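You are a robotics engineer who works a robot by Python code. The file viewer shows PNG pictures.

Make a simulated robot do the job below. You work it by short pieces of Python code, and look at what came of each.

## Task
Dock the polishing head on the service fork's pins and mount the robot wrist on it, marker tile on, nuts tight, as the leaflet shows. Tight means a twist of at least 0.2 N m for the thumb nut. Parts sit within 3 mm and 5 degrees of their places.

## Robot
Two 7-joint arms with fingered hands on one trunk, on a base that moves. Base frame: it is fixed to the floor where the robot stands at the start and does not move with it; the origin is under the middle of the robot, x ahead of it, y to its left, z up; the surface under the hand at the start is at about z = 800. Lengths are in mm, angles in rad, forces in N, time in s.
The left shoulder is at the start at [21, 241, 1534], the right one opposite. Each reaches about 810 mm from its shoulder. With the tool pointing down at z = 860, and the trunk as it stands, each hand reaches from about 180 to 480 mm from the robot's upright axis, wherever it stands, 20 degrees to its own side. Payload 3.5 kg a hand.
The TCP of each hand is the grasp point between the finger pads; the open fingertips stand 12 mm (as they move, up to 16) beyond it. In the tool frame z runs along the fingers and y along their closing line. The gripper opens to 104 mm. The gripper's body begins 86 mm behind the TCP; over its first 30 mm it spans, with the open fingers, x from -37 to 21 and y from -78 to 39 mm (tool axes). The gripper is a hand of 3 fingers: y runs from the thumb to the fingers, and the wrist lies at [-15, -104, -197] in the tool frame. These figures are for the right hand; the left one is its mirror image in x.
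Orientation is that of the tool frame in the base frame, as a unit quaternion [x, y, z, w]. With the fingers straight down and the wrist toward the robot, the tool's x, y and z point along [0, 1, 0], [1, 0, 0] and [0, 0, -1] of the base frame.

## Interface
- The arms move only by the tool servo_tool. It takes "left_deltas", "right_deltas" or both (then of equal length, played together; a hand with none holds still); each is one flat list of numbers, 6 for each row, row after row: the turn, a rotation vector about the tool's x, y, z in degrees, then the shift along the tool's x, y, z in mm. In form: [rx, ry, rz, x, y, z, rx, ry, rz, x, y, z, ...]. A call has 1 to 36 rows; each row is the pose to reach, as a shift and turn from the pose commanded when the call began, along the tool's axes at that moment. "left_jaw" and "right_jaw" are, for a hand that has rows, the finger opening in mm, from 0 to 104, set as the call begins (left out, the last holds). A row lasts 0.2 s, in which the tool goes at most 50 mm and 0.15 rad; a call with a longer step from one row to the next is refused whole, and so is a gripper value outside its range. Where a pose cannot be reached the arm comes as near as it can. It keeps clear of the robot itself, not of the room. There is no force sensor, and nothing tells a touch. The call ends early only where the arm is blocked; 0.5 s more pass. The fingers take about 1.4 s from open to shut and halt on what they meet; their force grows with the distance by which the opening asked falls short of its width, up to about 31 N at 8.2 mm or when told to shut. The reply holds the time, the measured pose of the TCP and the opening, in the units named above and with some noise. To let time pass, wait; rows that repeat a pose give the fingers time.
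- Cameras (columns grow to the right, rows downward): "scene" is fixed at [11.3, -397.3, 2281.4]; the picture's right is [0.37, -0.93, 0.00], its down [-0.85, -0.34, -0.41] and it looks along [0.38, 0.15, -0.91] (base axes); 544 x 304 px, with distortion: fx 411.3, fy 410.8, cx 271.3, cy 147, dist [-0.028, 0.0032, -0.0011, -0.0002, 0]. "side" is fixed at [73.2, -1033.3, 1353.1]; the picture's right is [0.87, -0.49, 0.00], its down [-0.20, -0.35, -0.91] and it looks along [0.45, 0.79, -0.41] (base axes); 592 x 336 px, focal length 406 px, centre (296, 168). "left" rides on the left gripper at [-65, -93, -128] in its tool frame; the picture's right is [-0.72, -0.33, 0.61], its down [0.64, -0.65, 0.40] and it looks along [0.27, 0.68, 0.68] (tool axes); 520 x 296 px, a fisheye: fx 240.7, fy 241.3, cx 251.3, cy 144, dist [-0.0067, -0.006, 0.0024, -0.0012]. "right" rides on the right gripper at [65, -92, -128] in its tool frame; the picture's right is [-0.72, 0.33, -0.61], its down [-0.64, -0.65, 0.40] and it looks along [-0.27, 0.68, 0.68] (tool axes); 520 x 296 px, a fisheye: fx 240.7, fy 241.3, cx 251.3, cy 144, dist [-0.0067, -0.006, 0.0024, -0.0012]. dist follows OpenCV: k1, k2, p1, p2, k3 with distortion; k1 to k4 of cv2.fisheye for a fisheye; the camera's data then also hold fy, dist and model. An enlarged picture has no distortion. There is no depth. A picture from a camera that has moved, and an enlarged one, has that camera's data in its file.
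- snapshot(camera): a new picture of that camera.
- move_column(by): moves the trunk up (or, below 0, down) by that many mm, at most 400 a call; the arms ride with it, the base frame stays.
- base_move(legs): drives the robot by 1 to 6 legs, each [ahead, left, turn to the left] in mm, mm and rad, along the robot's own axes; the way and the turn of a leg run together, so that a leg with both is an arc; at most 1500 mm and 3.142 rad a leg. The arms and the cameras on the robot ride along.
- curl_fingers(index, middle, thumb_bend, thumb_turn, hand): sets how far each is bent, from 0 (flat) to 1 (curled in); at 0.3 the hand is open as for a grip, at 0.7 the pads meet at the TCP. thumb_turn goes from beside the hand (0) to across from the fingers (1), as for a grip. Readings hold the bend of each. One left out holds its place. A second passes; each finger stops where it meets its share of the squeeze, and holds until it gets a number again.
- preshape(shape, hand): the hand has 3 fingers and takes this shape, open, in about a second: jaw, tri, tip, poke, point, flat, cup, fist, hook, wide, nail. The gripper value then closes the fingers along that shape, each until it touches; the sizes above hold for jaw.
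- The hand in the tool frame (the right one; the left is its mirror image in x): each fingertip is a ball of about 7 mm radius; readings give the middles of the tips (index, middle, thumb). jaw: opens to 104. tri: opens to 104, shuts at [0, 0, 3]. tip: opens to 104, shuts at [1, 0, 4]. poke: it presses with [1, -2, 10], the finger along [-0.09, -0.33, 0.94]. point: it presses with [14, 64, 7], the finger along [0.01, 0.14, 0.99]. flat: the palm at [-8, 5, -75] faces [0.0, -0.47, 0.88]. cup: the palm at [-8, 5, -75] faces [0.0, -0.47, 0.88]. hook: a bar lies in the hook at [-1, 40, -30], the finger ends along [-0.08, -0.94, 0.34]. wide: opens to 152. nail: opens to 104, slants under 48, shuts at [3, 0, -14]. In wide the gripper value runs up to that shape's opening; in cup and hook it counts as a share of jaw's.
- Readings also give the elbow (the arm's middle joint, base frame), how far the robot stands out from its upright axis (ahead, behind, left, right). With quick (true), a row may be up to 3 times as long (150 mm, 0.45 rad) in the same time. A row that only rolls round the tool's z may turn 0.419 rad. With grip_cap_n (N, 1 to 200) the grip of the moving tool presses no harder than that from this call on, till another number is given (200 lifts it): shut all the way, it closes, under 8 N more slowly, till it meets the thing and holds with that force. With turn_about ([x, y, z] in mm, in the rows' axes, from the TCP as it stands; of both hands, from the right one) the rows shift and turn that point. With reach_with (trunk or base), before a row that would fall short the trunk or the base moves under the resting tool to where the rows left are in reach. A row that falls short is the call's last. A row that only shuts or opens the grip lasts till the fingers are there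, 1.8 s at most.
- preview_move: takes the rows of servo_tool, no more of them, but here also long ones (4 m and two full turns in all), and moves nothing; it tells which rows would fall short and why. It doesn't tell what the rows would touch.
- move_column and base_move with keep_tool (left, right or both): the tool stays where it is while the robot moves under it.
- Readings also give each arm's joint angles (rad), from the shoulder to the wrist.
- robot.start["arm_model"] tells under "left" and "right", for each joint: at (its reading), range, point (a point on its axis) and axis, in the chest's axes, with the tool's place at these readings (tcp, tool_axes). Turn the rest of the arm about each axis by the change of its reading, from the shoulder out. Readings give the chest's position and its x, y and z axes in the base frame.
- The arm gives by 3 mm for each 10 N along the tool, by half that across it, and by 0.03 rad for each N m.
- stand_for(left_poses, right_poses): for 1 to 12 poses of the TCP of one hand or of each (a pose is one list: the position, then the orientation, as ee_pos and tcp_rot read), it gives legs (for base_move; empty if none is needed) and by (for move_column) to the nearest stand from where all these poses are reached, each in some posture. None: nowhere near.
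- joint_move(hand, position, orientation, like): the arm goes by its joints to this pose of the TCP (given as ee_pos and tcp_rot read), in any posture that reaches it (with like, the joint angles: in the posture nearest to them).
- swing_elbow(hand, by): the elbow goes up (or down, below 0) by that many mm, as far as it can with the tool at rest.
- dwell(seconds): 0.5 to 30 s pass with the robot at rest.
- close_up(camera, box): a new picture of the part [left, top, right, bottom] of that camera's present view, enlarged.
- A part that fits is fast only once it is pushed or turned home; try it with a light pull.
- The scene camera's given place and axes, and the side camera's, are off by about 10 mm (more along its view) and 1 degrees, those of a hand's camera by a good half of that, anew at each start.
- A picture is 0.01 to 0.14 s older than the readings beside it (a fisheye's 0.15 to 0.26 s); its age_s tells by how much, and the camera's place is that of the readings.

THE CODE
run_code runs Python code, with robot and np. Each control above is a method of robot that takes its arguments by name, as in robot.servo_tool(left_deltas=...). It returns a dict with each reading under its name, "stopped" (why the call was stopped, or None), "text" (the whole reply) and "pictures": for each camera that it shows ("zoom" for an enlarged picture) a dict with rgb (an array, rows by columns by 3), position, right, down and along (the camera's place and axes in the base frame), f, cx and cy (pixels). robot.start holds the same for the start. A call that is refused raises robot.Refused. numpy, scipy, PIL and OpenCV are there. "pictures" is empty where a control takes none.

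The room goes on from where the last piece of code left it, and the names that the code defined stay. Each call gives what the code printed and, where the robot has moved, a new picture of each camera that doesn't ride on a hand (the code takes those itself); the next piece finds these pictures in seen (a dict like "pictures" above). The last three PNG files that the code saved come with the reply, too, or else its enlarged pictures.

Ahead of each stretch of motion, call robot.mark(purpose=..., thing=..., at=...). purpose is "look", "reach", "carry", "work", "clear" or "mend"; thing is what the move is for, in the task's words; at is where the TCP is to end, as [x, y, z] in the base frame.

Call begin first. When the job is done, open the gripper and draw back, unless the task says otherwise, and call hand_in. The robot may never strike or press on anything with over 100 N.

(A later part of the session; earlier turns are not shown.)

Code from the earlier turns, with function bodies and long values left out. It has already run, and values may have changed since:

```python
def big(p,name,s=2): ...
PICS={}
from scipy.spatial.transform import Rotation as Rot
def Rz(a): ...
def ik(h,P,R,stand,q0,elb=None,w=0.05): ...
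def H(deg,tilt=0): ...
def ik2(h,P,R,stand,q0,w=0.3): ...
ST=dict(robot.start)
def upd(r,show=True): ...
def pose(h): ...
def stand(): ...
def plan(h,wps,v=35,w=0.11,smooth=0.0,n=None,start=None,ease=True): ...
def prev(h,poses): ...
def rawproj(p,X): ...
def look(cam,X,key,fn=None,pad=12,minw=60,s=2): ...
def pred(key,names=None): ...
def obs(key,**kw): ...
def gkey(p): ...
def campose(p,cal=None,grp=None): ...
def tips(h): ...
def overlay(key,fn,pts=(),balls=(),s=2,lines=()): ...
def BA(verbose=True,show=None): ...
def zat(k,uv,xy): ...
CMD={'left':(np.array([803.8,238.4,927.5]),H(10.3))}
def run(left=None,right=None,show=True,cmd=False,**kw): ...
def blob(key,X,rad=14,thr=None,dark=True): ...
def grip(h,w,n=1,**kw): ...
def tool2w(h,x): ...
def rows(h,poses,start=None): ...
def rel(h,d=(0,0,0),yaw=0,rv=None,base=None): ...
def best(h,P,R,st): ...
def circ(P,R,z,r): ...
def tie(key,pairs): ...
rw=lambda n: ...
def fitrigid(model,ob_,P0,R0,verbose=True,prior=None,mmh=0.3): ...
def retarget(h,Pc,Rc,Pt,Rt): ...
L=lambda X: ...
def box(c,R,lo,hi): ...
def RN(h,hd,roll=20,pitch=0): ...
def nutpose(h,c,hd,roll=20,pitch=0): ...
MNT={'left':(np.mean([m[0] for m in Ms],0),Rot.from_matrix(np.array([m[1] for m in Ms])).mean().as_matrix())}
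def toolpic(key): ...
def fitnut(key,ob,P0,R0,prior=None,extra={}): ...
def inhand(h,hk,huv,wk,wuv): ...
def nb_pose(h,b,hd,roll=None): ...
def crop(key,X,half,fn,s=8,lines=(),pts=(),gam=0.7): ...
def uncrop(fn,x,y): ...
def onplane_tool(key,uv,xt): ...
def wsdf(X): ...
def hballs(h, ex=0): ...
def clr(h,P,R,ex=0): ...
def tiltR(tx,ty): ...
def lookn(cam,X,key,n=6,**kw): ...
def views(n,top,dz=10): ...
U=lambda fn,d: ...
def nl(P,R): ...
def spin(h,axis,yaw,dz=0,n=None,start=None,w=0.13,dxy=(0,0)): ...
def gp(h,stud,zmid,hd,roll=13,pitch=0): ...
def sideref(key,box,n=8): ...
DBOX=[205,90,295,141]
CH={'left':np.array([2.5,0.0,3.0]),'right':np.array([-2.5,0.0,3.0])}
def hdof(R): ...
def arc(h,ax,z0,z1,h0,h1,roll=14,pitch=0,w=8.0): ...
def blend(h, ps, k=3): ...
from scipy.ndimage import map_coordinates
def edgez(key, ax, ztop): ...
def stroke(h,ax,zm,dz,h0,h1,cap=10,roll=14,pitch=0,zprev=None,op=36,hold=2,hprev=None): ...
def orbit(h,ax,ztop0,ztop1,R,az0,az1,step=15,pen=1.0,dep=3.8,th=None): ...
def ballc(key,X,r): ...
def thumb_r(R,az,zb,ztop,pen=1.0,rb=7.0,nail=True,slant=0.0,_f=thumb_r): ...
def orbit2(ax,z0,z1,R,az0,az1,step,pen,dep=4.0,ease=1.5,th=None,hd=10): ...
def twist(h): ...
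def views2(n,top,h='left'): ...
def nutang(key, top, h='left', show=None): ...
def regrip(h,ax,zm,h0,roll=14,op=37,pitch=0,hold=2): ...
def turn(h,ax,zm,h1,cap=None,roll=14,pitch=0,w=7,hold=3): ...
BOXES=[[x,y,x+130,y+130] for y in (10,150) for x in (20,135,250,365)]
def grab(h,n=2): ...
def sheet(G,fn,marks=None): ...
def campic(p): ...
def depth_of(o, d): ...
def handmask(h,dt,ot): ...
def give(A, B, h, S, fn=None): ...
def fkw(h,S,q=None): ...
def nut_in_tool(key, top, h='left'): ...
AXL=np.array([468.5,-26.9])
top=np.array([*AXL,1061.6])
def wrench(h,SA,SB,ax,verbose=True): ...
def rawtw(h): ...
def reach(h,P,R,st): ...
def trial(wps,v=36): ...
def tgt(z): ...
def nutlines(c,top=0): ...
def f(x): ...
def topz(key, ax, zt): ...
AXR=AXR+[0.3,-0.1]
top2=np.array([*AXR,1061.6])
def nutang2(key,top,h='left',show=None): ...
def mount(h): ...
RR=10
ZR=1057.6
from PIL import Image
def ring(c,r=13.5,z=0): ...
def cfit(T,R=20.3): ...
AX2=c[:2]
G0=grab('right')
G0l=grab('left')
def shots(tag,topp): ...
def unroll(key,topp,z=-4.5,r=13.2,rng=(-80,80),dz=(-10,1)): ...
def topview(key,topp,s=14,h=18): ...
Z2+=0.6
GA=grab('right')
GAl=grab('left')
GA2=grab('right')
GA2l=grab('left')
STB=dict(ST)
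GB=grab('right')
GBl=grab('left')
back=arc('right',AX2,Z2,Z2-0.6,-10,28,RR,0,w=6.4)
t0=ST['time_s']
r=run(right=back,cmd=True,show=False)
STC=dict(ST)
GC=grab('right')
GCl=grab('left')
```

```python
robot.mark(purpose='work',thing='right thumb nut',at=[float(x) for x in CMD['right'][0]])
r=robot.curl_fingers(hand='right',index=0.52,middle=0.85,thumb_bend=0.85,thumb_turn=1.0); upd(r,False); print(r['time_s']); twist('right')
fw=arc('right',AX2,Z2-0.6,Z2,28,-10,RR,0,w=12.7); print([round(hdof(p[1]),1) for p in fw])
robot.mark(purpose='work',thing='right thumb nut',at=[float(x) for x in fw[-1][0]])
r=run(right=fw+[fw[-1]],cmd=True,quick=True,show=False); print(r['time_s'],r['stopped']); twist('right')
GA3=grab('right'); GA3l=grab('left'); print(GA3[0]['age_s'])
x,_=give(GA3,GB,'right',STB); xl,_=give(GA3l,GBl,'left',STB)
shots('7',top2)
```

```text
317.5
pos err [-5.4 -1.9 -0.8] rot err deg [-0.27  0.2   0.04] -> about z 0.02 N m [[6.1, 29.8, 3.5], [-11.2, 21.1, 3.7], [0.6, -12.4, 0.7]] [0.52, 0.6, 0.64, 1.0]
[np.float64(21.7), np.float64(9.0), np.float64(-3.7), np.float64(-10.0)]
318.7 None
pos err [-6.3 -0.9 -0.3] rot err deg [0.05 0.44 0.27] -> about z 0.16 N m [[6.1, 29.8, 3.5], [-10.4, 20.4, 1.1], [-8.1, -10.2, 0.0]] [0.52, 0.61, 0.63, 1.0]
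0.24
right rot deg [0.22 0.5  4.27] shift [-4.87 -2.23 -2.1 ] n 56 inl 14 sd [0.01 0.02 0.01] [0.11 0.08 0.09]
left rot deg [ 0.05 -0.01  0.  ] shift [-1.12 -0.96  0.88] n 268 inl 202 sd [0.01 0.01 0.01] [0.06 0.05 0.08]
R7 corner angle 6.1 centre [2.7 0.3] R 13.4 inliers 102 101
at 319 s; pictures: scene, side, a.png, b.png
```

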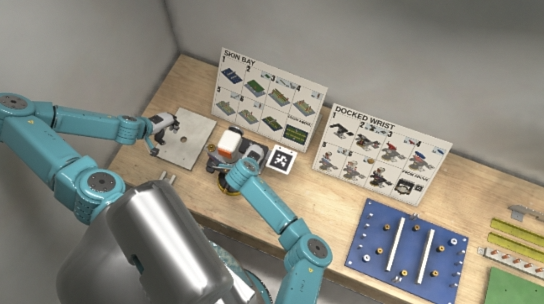

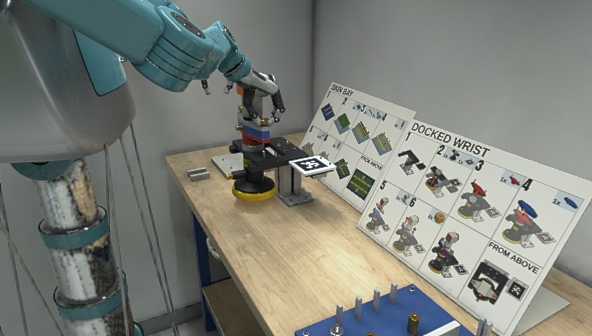

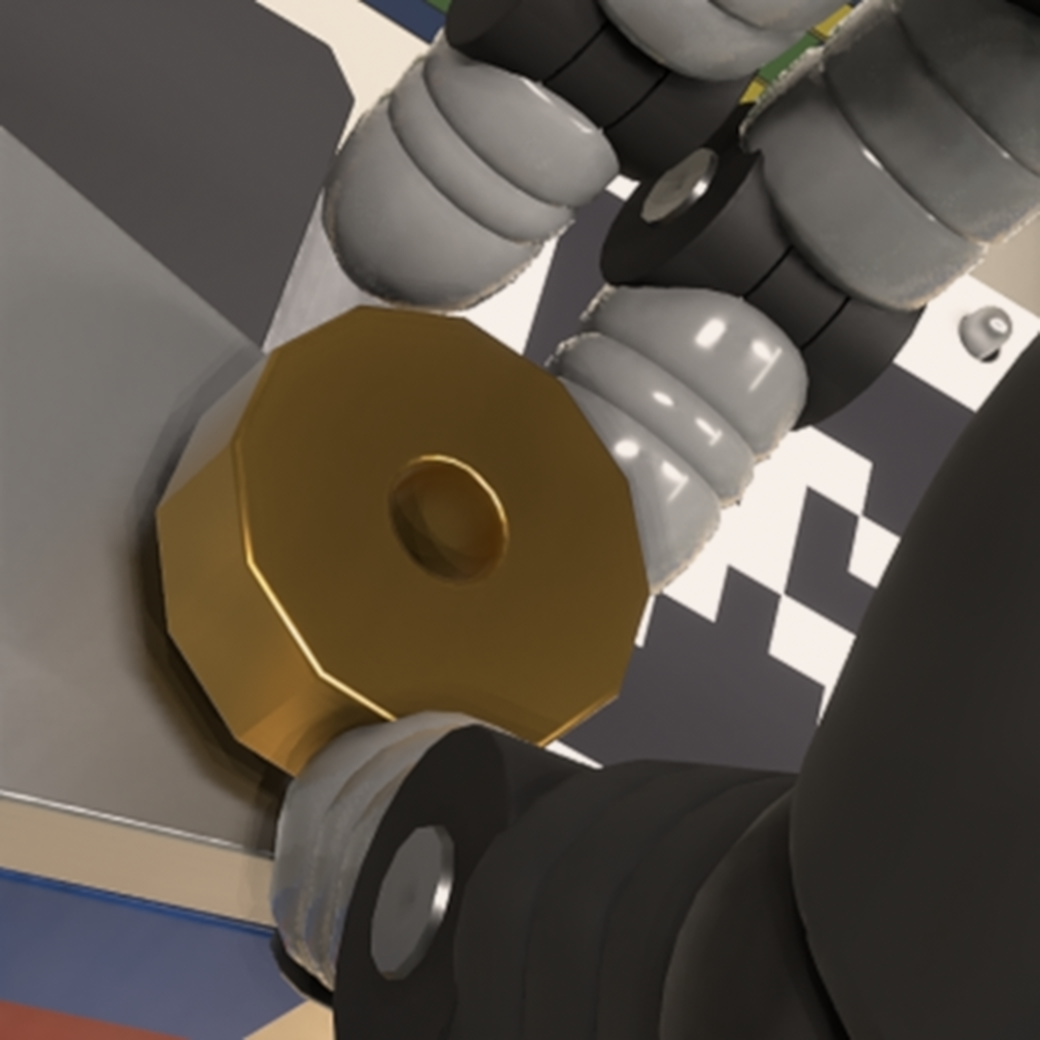

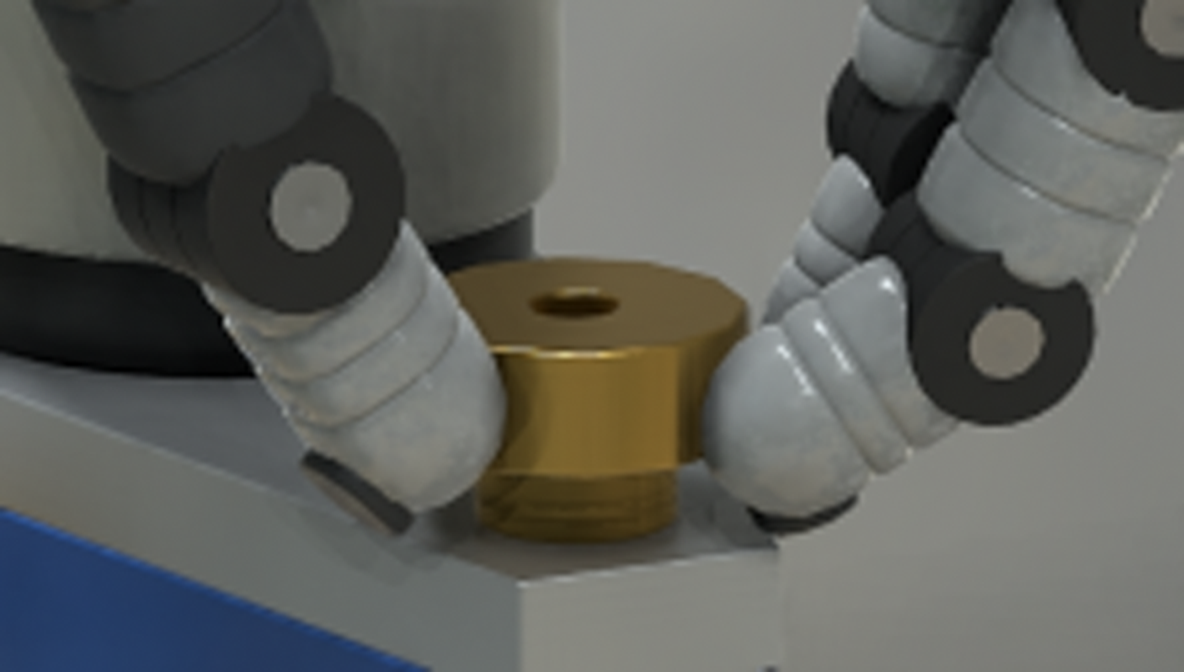

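```python
GA4=grab('right'); GA4l=grab('left')
lookn('side',tips('right')+[top2],'S8',pad=8,minw=30); big(PICS['S8'],'/tmp/c.png')
robot.mark(purpose='clear',thing='right thumb nut',at=[float(x) for x in CMD['right'][0]])
r=run(right=[CMD['right']]*4,cmd=True,right_jaw=40,show=False); print(r['time_s']); twist('right'); STB2=dict(ST)
GB2=grab('right'); GB2l=grab('left')
x,_=give(GA4,GB2,'right',STB2); xl,_=give(GA4l,GB2l,'left',STB2)
x,_=give(GB,GB2,'right',STB2)
shots('9',top2)
```

```text
319.9
pos err [-2.   1.2  1. ] rot err deg [0.27 0.18 0.25] -> about z 0.14 N m [[6.7, 32.6, 3.8], [-12.4, 25.3, 2.9], [1.3, -28.8, 2.7]] [0.5, 0.56, 0.53, 1.0]
right rot deg [-0.26  0.46  4.16] shift [-4.68 -2.65 -2.16] n 118 inl 20 sd [0.01 0.01 0.01] [0.07 0.05 0.06]
left rot deg [ 0.03 -0.04 -0.02] shift [-1.31 -0.88  0.62] n 357 inl 236 sd [0.01 0.01 0.  ] [0.04 0.04 0.05]
right rot deg [-0.52 -0.05 -0.13] shift [-0.16 -0.42 -0.3 ] n 199 inl 109 sd [0.   0.01 0.  ] [0.04 0.03 0.02]
R9 corner angle 9.1 centre [ 0.4 -0.3] R 13.3 inliers 101 101
at 320 s; pictures: scene, side, c.png, a.png, b.png
```

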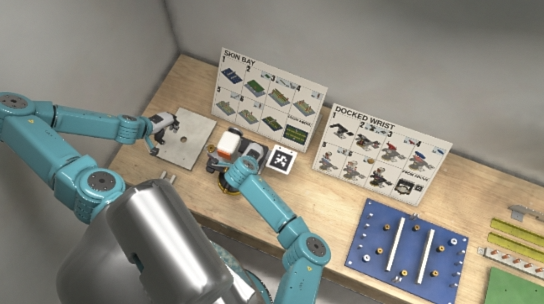

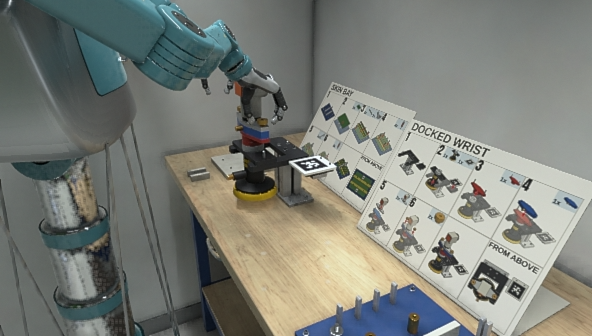

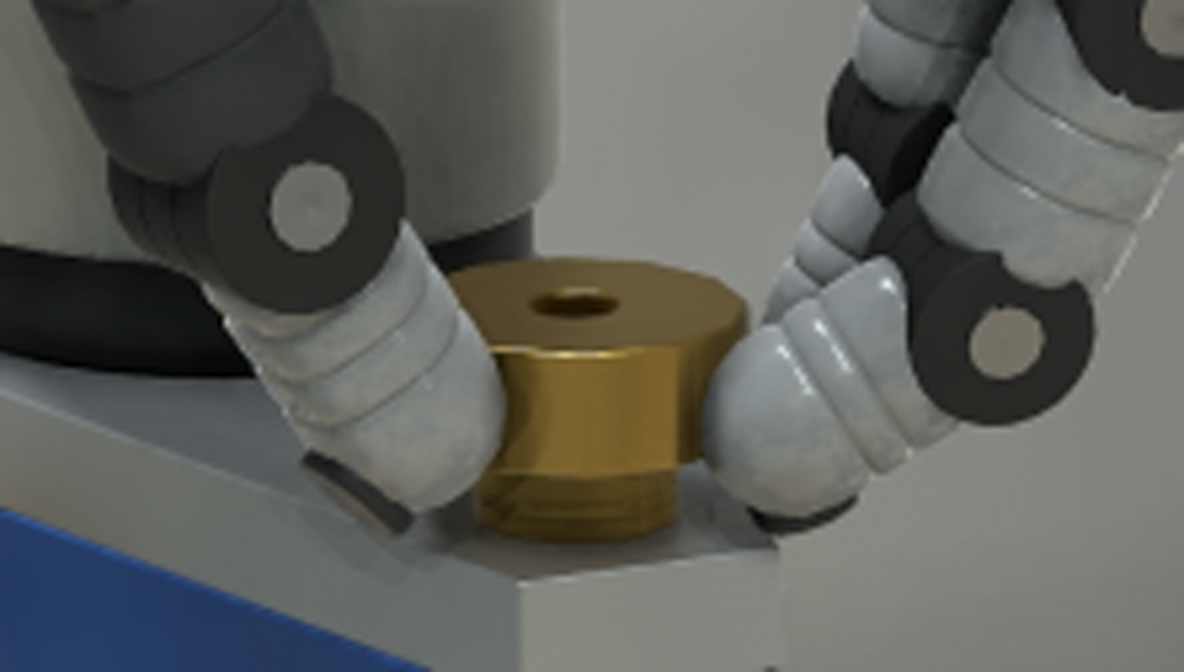

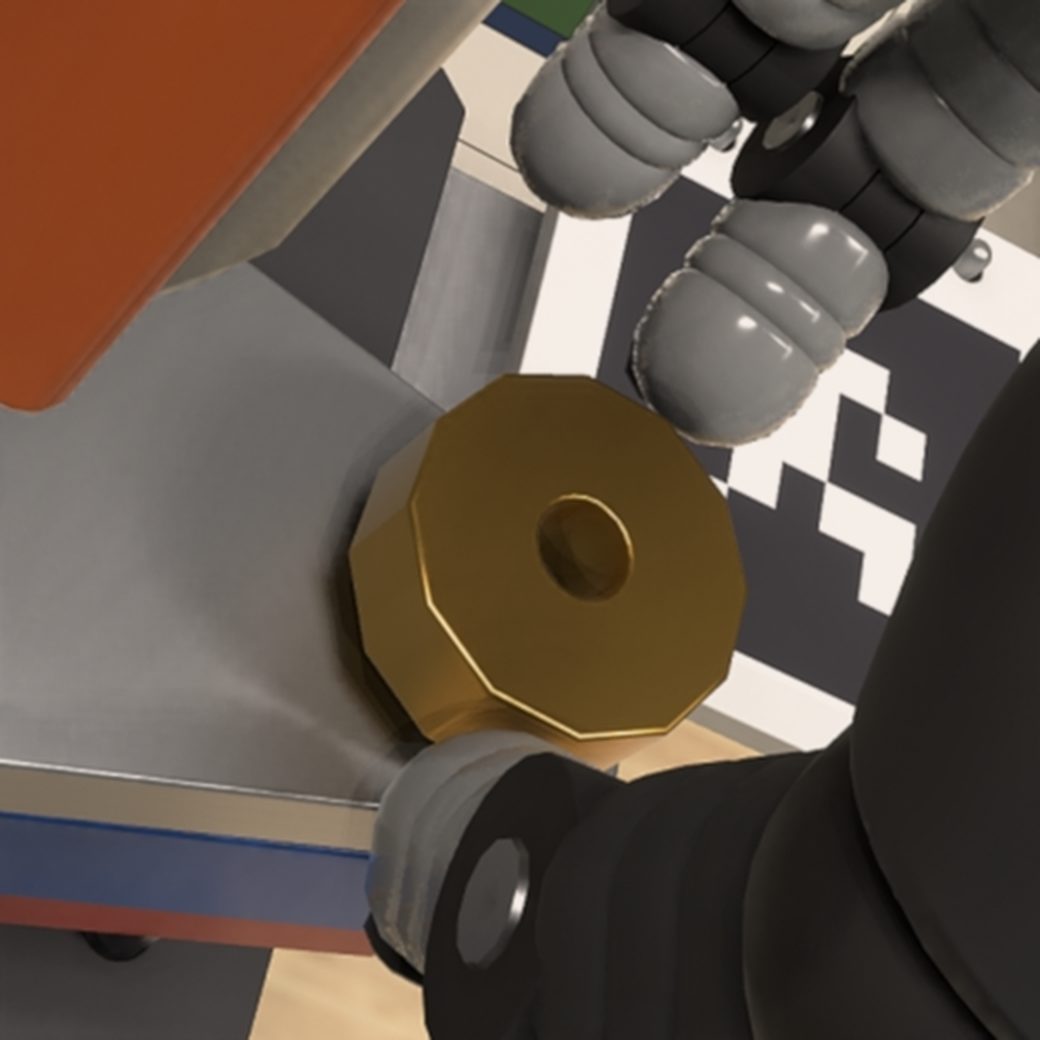

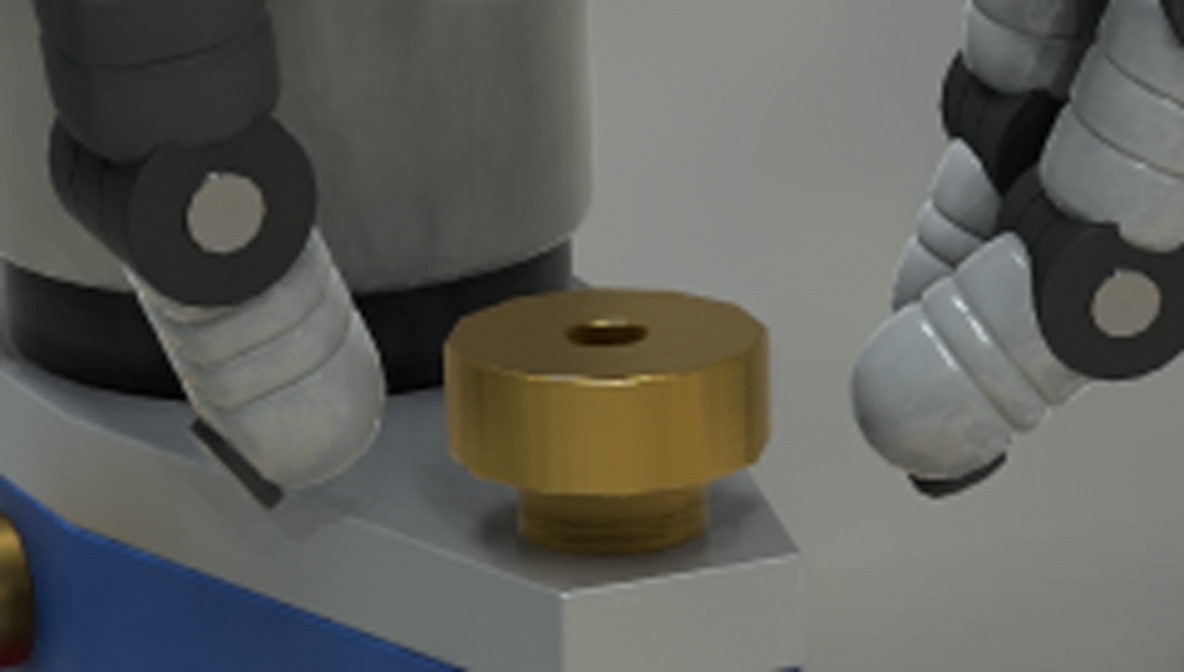

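```python
AXL2=np.array(AXL)+(AX2-np.array(AXR)); print(AXL2,Z2)
for roll in(-8,-12,-16,-20):
    print(roll,[(hd,clr('right',*gp('right',AXL,1056.5,hd,roll),ex=0)[0].item(),clr('right',*gp('right',AXL,1056.5,hd,roll),ex=7)[0].item()) for hd in(50,40,30,20,10,0,-10,-20)])
```

```text
[470.94 -28.48] 1055.8500339627647
-8 [(50, 4.9, 4.9), (40, 8.6, 8.6), (30, 12.8, 12.8), (20, 17.4, 17.4), (10, 22.3, 22.3), (0, 27.3, 27.3), (-10, 24.3, 24.1), (-20, 17.5, 17.1)]
-12 [(50, 9.2, 9.2), (40, 13.9, 13.9), (30, 18.9, 18.9), (20, 24.2, 24.2), (10, 29.5, 29.5), (0, 31.3, 33.8), (-10, 27.1, 27.6), (-20, 20.0, 19.9)]
-16 [(50, 13.6, 13.6), (40, 19.3, 19.3), (30, 25.2, 25.2), (20, 31.0, 31.0), (10, 34.9, 36.6), (0, 31.4, 33.9), (-10, 27.8, 29.2), (-20, 22.7, 22.5)]
-20 [(50, 18.6, 18.6), (40, 25.2, 25.2), (30, 31.6, 31.6), (20, 37.8, 37.6), (10, 35.0, 38.5), (0, 31.5, 34.0), (-10, 27.9, 29.3), (-20, 24.5, 24.5)]
at 320 s; pictures: none, as the robot has not moved
```

```python
st=stand(); print(st)
qs=[np.array(ST['right_joint angles'])]
for name,s in (('now',st),('down60',(st[0],st[1],st[2],st[3]-60)),('down120',(st[0],st[1],st[2],st[3]-120)),('turn10',(st[0],st[1],st[2]+.175,st[3])),('turn20',(st[0],st[1],st[2]+.35,st[3]))):
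    for roll in(-4,-8):
        out=[]
        for hd in(45,35,25,15,5,-5):
            b=reach('right',*gp('right',AXL,1056.5,hd,roll),s); out.append(None if b is None else round(b[2],2))
        print(name,roll,out)
def path_to_left(hd0,roll):
    g=gp('right',AXL2,Z2,hd0,roll)
    P0,R0=CMD['right']
    wps=[(P0+[0,-8,50],RN('right',-2,10)),(np.array([462,-165,1185]),RN('right',10,6)),(np.array([462,-95,1198]),RN('right',hd0-8,0)),(np.array([468,-25,1185]),RN('right',hd0,roll)),(g[0]+[0,5,50],g[1]),g]
    return plan('right',wps,v=38,w=0.11,smooth=0.6,start=CMD['right']),g
for hd0,roll in((40,-8),(35,-6)):
    p,g=path_to_left(hd0,roll); fw=arc('right',AXL2,Z2,Z2,hd0,hd0-30,roll,0,w=7)
    r=robot.preview_move(right_deltas=rows('right',p+fw,CMD['right'])); print(len(p),len(fw),r['text'][:900])
```

```text
(29.2, -190.6, np.float64(-0.35002699451600516), -79.29999999999995)
now -4 [None, None, None, None, None, None]
now -8 [None, None, None, None, None, None]
down60 -4 [None, None, None, None, None, None]
down60 -8 [None, None, None, None, None, None]
down120 -4 [None, None, None, None, None, None]
down120 -8 [None, None, None, None, None, None]
turn10 -4 [np.float64(0.03), None, None, None, None, None]
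turn10 -8 [np.float64(0.01), None, None, None, None, None]
turn20 -4 [np.float64(0.25), np.float64(0.21), np.float64(0.16), np.float64(0.1), np.float64(0.02), None]
turn20 -8 [np.float64(0.23), np.float64(0.18), np.float64(0.11), np.float64(0.04), None, None]
15 6 right hand would fall short: row 10, 11, 12, 13, 14, 15, 16, 17, 18, 19, 20, 21 (row 10: joint 2 at its end (1 is at the shoulder); short by 19.0 mm and 0.052 rad; no clear posture reaches the last pose from here; it does with the base 0.0 mm ahead and 100.0 to the left; with reach_with the robot looks for a place from which the rows are in reach)
right fingertips at the last pose, as now bent (base frame): [[500.0, -10.0, 1055.0], [496.0, -29.0, 1057.0], [440.0, -26.0, 1056.0]]
14 6 right hand would fall short: row 9, 10, 11, 12, 13, 14, 15, 16, 17, 18, 19, 20 (row 9: joint 2 at its end (1 is at the shoulder); short by 21.0 mm and 0.052 rad; no clear posture reaches the last pose from here; it does with the base 0.0 mm ahead and 100.0 to the left; with reach_with the robot looks for a place from which the rows are in reach)
right fingertips at the last pose, as now bent (base frame): [[501.0, -13.0, 1055.0], [496.0, -31.0, 1057.0], [440.0, -23.0, 1056.0]]
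at 320 s; pictures: scene, side
```

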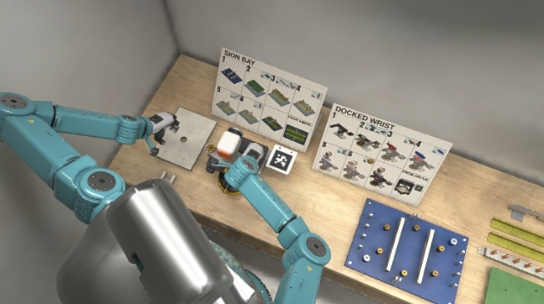

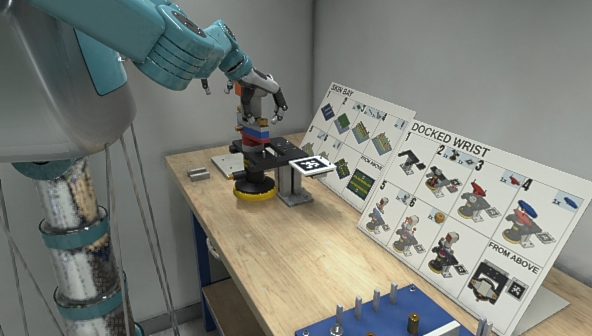

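```python
print(CH, ZR, CMD['left'][0], hdof(CMD['left'][1]))
CH['left']=np.array([-1.0,0,3.2]); RL=11; ZL=1056.8
for roll in(8,11,14):
    print(roll,[(hd,clr('left',*gp('left',AXL,ZL,hd,roll),ex=0)[0].item(),clr('left',*gp('left',AXL,ZL,hd,roll),ex=7)[0].item()) for hd in(20,10,0,-10,-20,-30,-40)])
H0,H1=4,-28
g=gp('left',AXL,ZL,H0,RL)
pl=plan('left',[(g[0]+[-3,50,42],RN('left',-2,8)),(g[0]+[0,8,32],g[1]),g],v=32,w=0.1,smooth=0.5,start=CMD['left'])
P0,R0=CMD['right']
pr=plan('right',[(P0+[0,-7,36],R0),(P0+[-15,-60,70],RN('right',-12,8)),(np.array([360,-400,1130.]),RN('right',-18,0))],v=40,w=0.1,smooth=0.6,start=CMD['right'])
n=max(len(pl),len(pr)); print(len(pl),len(pr))
pl=plan('left',[(g[0]+[-3,50,42],RN('left',-2,8)),(g[0]+[0,8,32],g[1]),g],v=32,w=0.1,smooth=0.5,start=CMD['left'],n=n)
for i,(a,b) in enumerate(zip(pl,pr)):
    CL,rl=hballs('left',7); CR,rr=hballs('right',7)
    A=a[0]+CL@a[1].T; B=b[0]+CR@b[1].T
    d=np.linalg.norm(A[:,None]-B[None],axis=2)-rl[:,None]-rr[None]
    print(i,a[0].round(),round(hdof(a[1])),clr('left',*a,ex=7)[0],'|',b[0].round(),round(hdof(b[1])),clr('right',*b,ex=7)[0],'| gap',d.min().round())
fw=arc('left',AXL,ZL,ZL,H0,H1,RL,0,w=8)
r=robot.preview_move(left_deltas=rows('left',pl+fw,CMD['left']),right_deltas=rows('right',pr+[pr[-1]]*len(fw),CMD['right'])); print(r['text'])
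```

```text
{'left': array([0., 0., 3.]), 'right': array([-5.6, -0.4,  3.3])} 1057.6 [ 450.  115. 1080.] -9.999999999999996
8 [(20, 23.5, 23.0), (10, 30.0, 30.1), (0, 32.6, 32.6), (-10, 25.7, 25.5), (-20, 18.9, 18.5), (-30, 12.1, 11.6), (-40, 5.9, 5.1)]
11 [(20, 26.2, 25.8), (10, 32.8, 32.8), (0, 32.7, 35.1), (-10, 28.7, 28.9), (-20, 21.7, 21.5), (-30, 15.0, 14.0), (-40, 8.7, 7.1)]
14 [(20, 28.9, 28.5), (10, 32.9, 33.9), (0, 32.7, 35.1), (-10, 29.3, 30.6), (-20, 23.7, 23.5), (-30, 16.8, 15.9), (-40, 10.6, 8.8)]
8 10
0 [ 451.  108. 1082.] -9 146.4 | [ 470. -164. 1072.] -10 28.3 | gap 131.0
1 [ 453.   95. 1085.] -8 136.1 | [ 468. -174. 1093.] -10 36.6 | gap 128.0
2 [ 457.   74. 1090.] -6 121.9 | [ 461. -200. 1116.] -11 62.1 | gap 130.0
3 [ 460.   54. 1095.] -5 105.3 | [ 448. -232. 1128.] -12 94.8 | gap 138.0
4 [ 464.   33. 1098.] -3 86.9 | [ 431. -265. 1130.] -14 130.3 | gap 146.0
5 [ 466.   13. 1098.] 0 68.5 | [ 414. -299. 1130.] -15 157.2 | gap 157.0
6 [ 468.   -6. 1092.] 3 52.1 | [ 396. -333. 1130.] -16 182.6 | gap 170.0
7 [ 468.  -19. 1079.] 4 41.6 | [ 378. -366. 1130.] -17 209.8 | gap 192.0
8 [ 468.  -23. 1066.] 4 38.3 | [ 366. -389. 1130.] -18 228.6 | gap 211.0
9 [ 468.  -25. 1060.] 4 36.4 | [ 360. -400. 1130.] -18 238.2 | gap 221.0
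every row is in reach
left fingertips at the last pose, as now bent (base frame): [[491.0, -42.0, 1057.0], [499.0, -28.0, 1054.0], [448.0, -11.0, 1057.0]]
right fingertips at the last pose, as now bent (base frame): [[392.0, -403.0, 1127.0], [380.0, -418.0, 1127.0], [332.0, -389.0, 1128.0]]
at 320 s; pictures: scene, side
```

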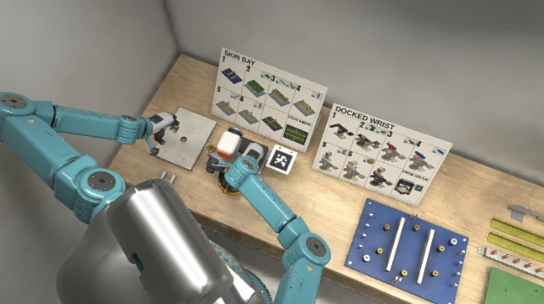

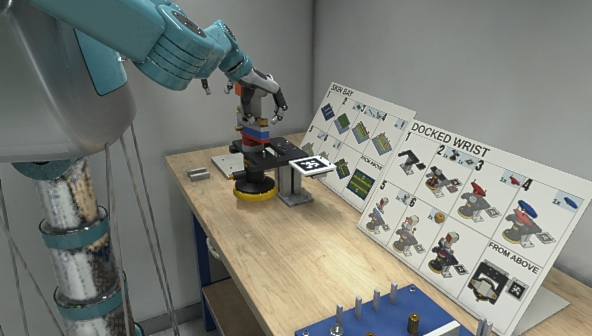

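```python
RL=8; ZL=1057.3; H0,H1=6,-26
g=gp('left',AXL,ZL,H0,RL)
pl=plan('left',[(g[0]+[-3,50,42],RN('left',0,6)),(g[0]+[0,8,32],g[1]),g],v=32,w=0.1,smooth=0.5,start=CMD['left'],n=10)
robot.mark(purpose='reach',thing='left thumb nut',at=[float(x) for x in g[0]])
r=run(left=pl+[g],right=pr,cmd=True,left_jaw=42,right_jaw=60); twist('left')
T=tips('left')
lookn('left',T+[top],'L1',pad=14,minw=60); overlay('L1','/tmp/a.png',pts=T+[top],balls=[(t,7) for t in T],lines=[ring(top)])
lookn('side',T+[top],'SL1',pad=8,minw=30); overlay('SL1','/tmp/b.png',pts=T+[top],balls=[(t,7) for t in T],lines=[ring(top)])
nutang('L1',top,'left'); nutang2('L1',top,'left'); print(np.array(T).round(1))
```

```text
t 322.5 stopped None
left [ 470.3  -24.8 1061.9] hd 5.75 z [  1.  -13.8 -99. ] w 41.6 q [ 0.99  1.24 -1.72  2.23  0.23 -1.15  1.94] elb [ 322.  252. 1380.]
right [ 359.  -399.1 1131.5] hd -17.73 z [  -0.1    0.2 -100. ] w 59.3 q [ 1.05  0.57 -1.48  2.19  0.44 -1.62  1.49] elb [ 138. -634. 1319.]
pos err [2.  0.7 1.6] rot err deg [ 0.03  0.24 -0.25] -> about z -0.14 N m [[-6.5, 28.2, 4.5], [11.3, 27.5, 3.4], [-0.4, -29.1, 3.0]] [0.54, 0.54, 0.54, 1.0]
L1 corner angle 9.2 centre [1.1 1.4] R 13.5 inliers 102 101
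L1c corner angle 9.4 centre [-1.4 -0.3] R 13.4 inliers 102 101
[[ 499.1  -29.  1058.2]
 [ 496.6  -11.4 1056.9]
 [ 441.4  -28.5 1059.1]]
at 323 s; pictures: scene, side, a.png, b.png
```

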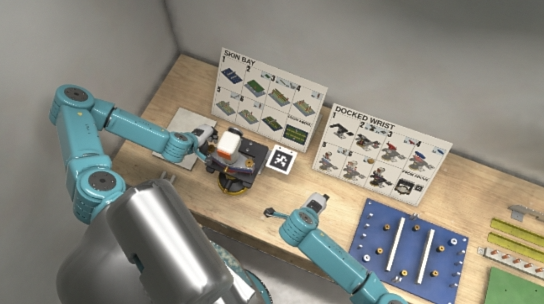

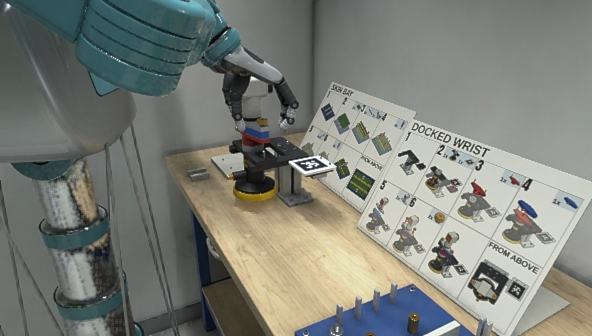

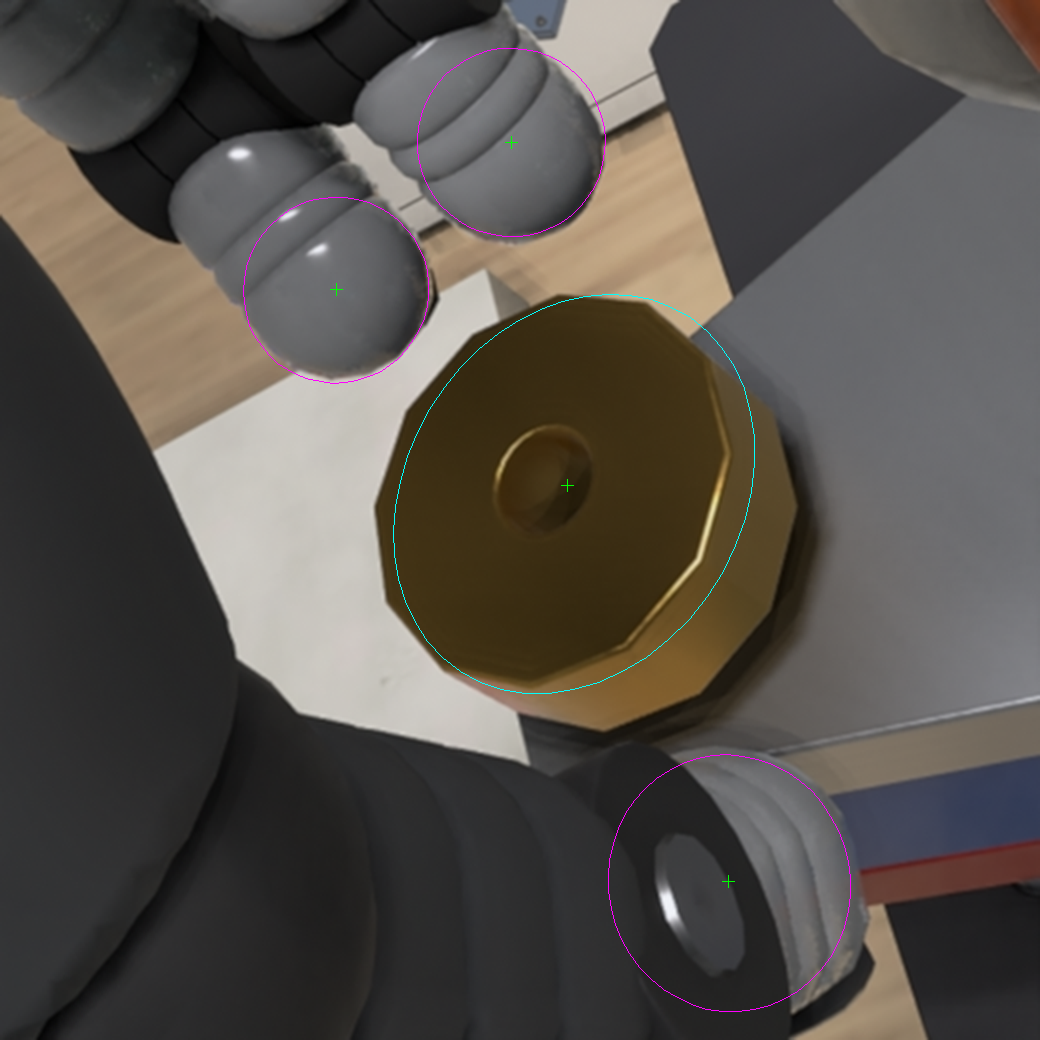

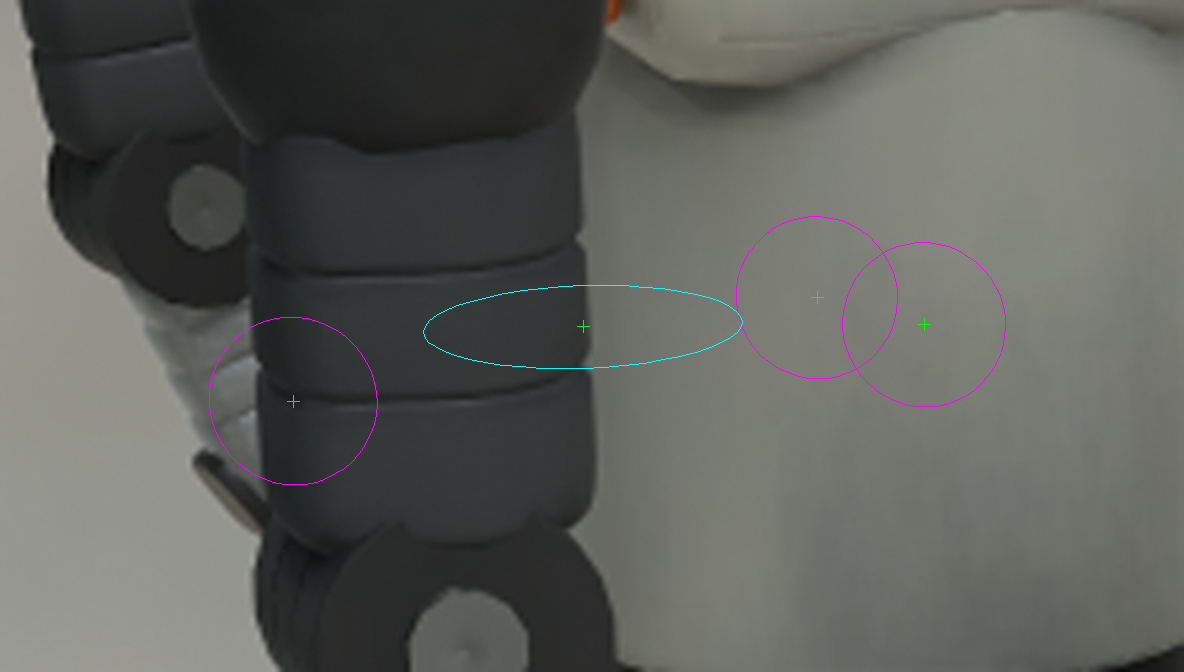

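```python
AXl=np.array(AXL)+[-1.2,-0.2]; ZL2=ZL-1.8
g=gp('left',AXl,ZL2,H0,RL)
fw=[gp('left',AXl,ZL2,h,RL) for h in H0-np.cumsum([4.2,8.4,8.4,7.0,3.25])]
robot.mark(purpose='work',thing='left thumb nut',at=[float(x) for x in fw[-1][0]])
r=run(left=[g]*4+fw,cmd=True,left_jaw=0,grip_cap_n=200,show=False); print(r['time_s'],r['stopped']); twist('left')
LA=grab('left'); LAr=grab('right'); print(LA[0]['age_s'])
lookn('left',tips('left')+[top],'L2',pad=14,minw=60); big(PICS['L2'],'/tmp/a.png')
robot.mark(purpose='clear',thing='left thumb nut',at=[float(x) for x in CMD['left'][0]])
r=run(left=[CMD['left']]*3,cmd=True,left_jaw=42,show=False); print(r['time_s'],r['stopped']); twist('left'); STL=dict(ST)
LB=grab('left'); LBr=grab('right')
x,_=give(LA,LB,'left',STL,'/tmp/c.png'); xr,_=give(LAr,LBr,'right',STL)
lookn('left',tips('left')+[top],'L3',pad=14,minw=60); big(PICS['L3'],'/tmp/b.png')
nutang('L2',top,'left'); nutang('L3',top,'left')
```

```text
324.9 None
pos err [ 2.9  1.4 -0.4] rot err deg [0.13 0.1  0.1 ] -> about z 0.06 N m [[-7.3, 16.5, 4.2], [10.9, 10.6, 2.3], [-6.4, -17.4, 3.2]] [0.62, 0.68, 0.62, 0.99]
0.223
326.6 None
pos err [1.1 1.2 0.3] rot err deg [-0.04  0.12 -0.15] -> about z -0.09 N m [[-6.3, 28.2, 3.5], [10.5, 28.5, 3.7], [-0.2, -29.2, 3.8]] [0.53, 0.54, 0.53, 1.0]
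left rot deg [ 0.06 -0.13  0.25] shift [ 0.81  1.3  -0.79] n 176 inl 111 sd [0.   0.01 0.  ] [0.04 0.03 0.03]
right rot deg [-0.03  0.   -0.  ] shift [ 0.2   0.74 -0.01] n 255 inl 218 sd [0.01 0.01 0.  ] [0.05 0.05 0.06]
L2 corner angle 8.3 centre [2.9 0.5] R 13.5 inliers 88 101
L3 corner angle 9.0 centre [3.5 0.3] R 13.5 inliers 102 101
at 327 s; pictures: scene, side, a.png, c.png, b.png
```

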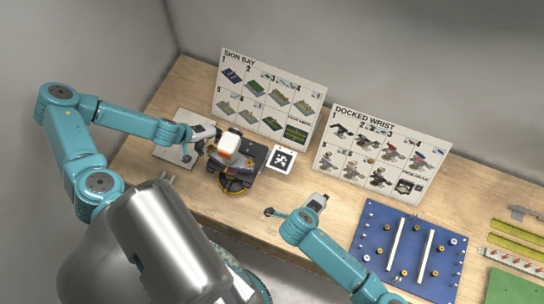

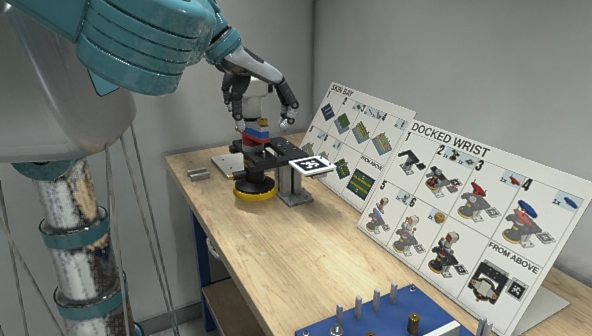

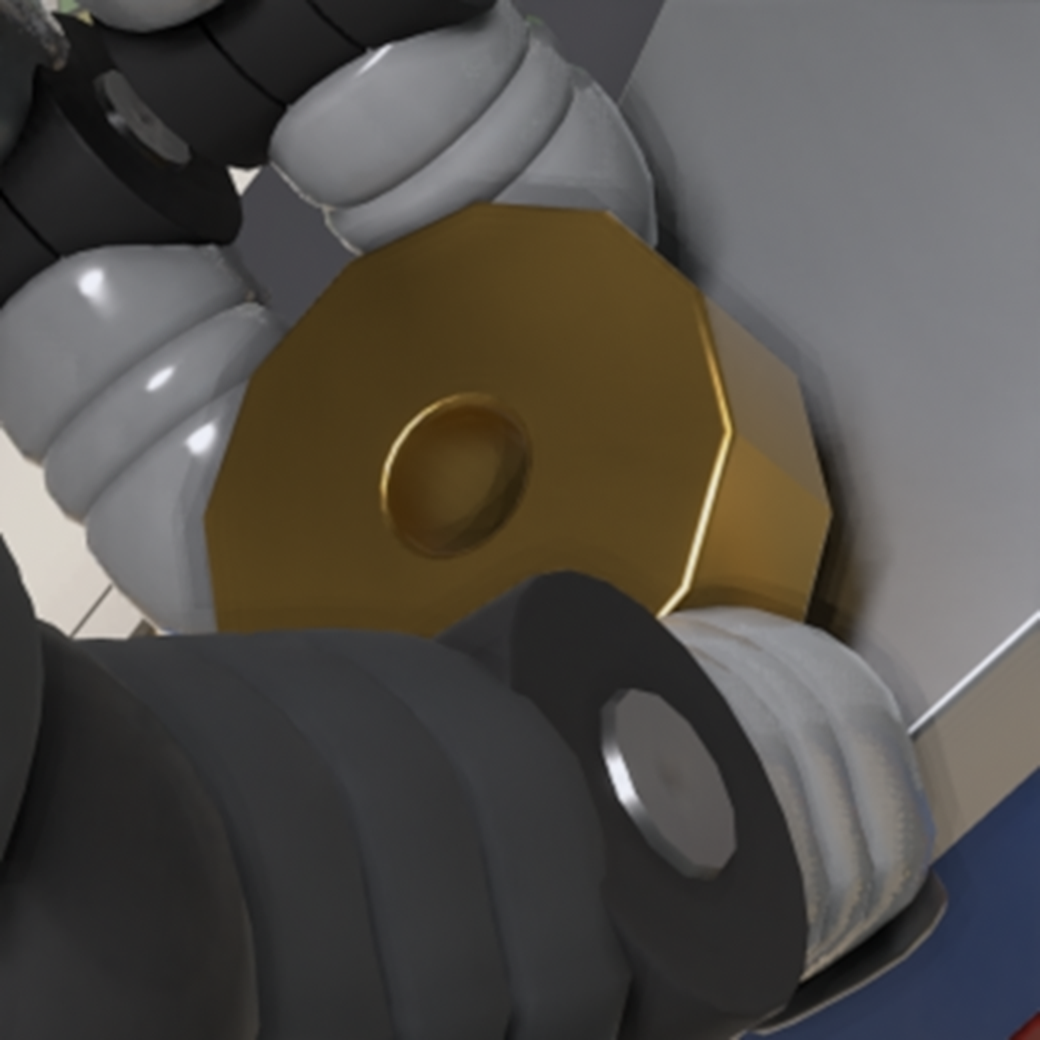

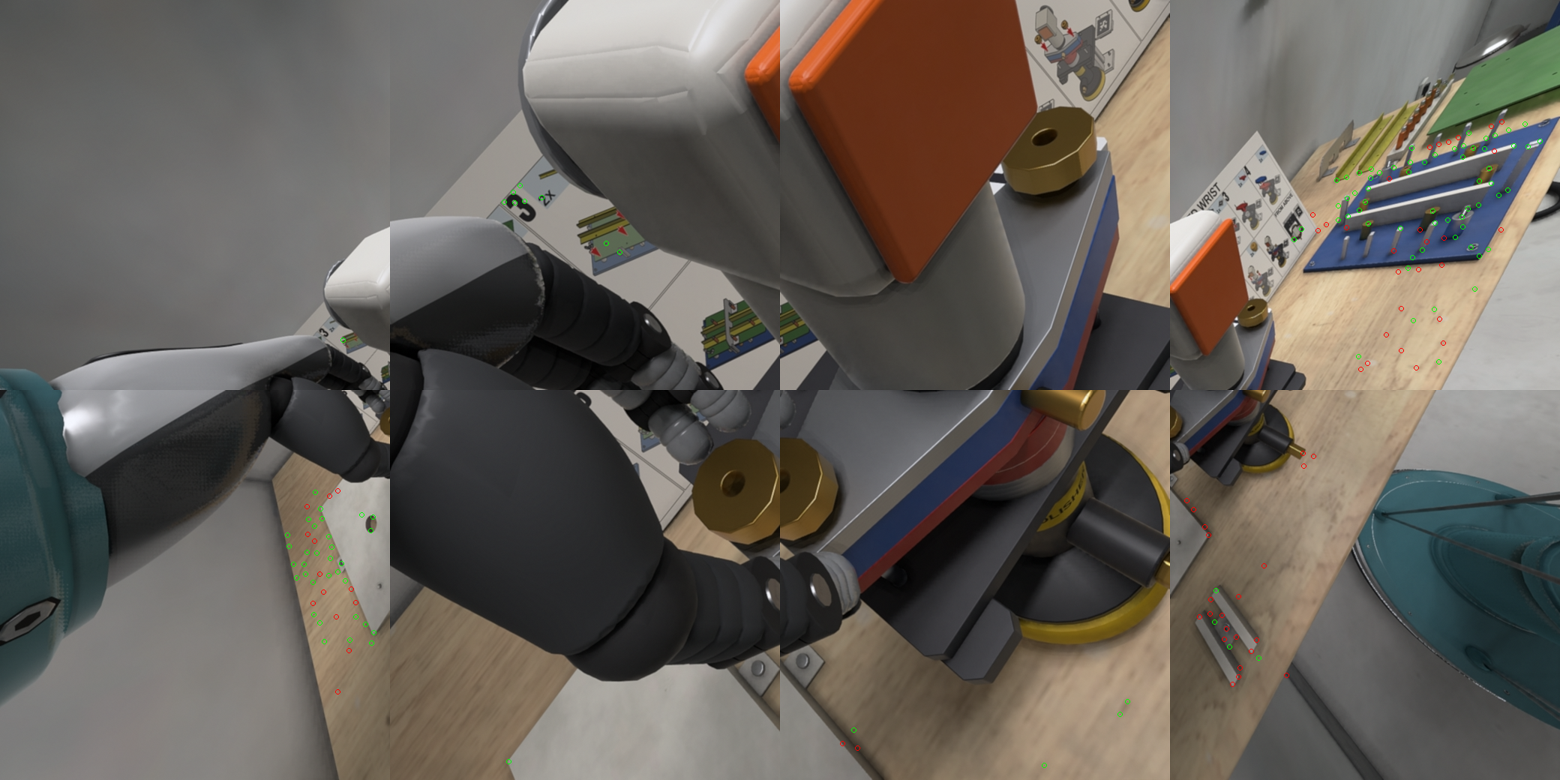

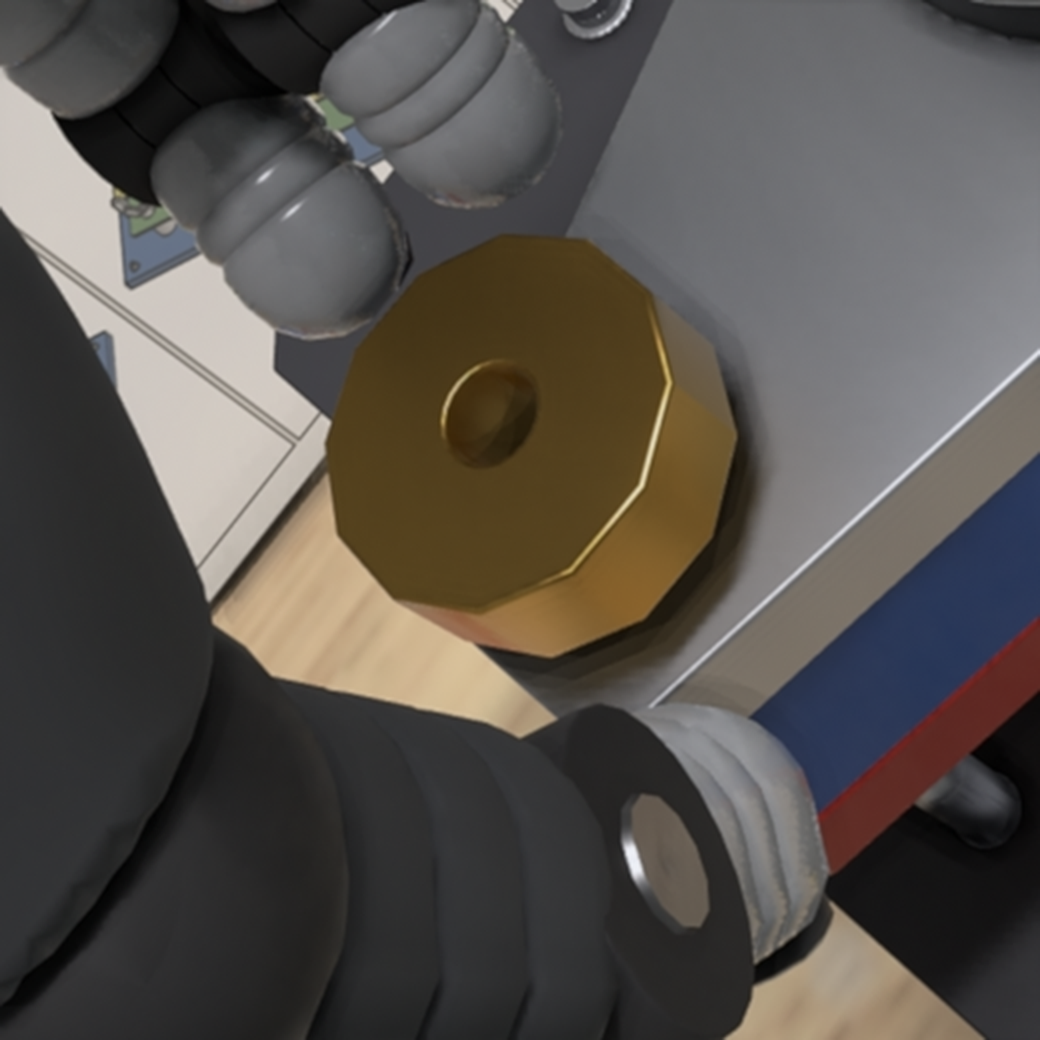

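```python
def viewdir(G,h,ctr,half=0.19,n=420):
    # re-project the stored boxes into one view about a tool-frame point, using only the boxes' fixed relative axes
    ref=G[5]; o,Rc=campic(ref); o0,R0=campic(GB[5] if h=='right' else LB[5]); S=STB if h=='right' else STL
    Rt=Rot.from_quat(S[h+'_tcp_rot']).as_matrix(); d=R0.T@Rt@(np.array(ctr)-MNT[h][0]); d/=np.linalg.norm(d)
    e1=np.cross([0,1,0],d); e1/=np.linalg.norm(e1); e2=np.cross(d,e1)
    g=np.linspace(-half,half,n); D=(d+g[None,:,None]*e1+g[:,None,None]*e2)@Rc.T
    out=np.zeros((n,n,3))
    for p in G:
        c=D@campic(p)[1]; u=c[...,0]/c[...,2]*p['f']+p['cx']; v=c[...,1]/c[...,2]*p['f']+p['cy']; m=(c[...,2]>0)&(u>0)&(u<519)&(v>0)&(v<519)
        a=np.asarray(p['rgb'],float)
        for k in range(3): out[...,k][m]=map_coordinates(a[...,k],[v[m],u[m]],order=1)
    return np.clip(255*(out/255)**.6,0,255).astype(np.uint8)
ims=[viewdir(G,'right',[-4,-3,2]) for G in(G0,GA,GA2,GB,GA4,GB2)]
Image.fromarray(np.vstack([np.hstack(ims[:3]),np.hstack(ims[3:])])).save('/tmp/a.png')
```

```text
at 327 s; pictures: a.png
```

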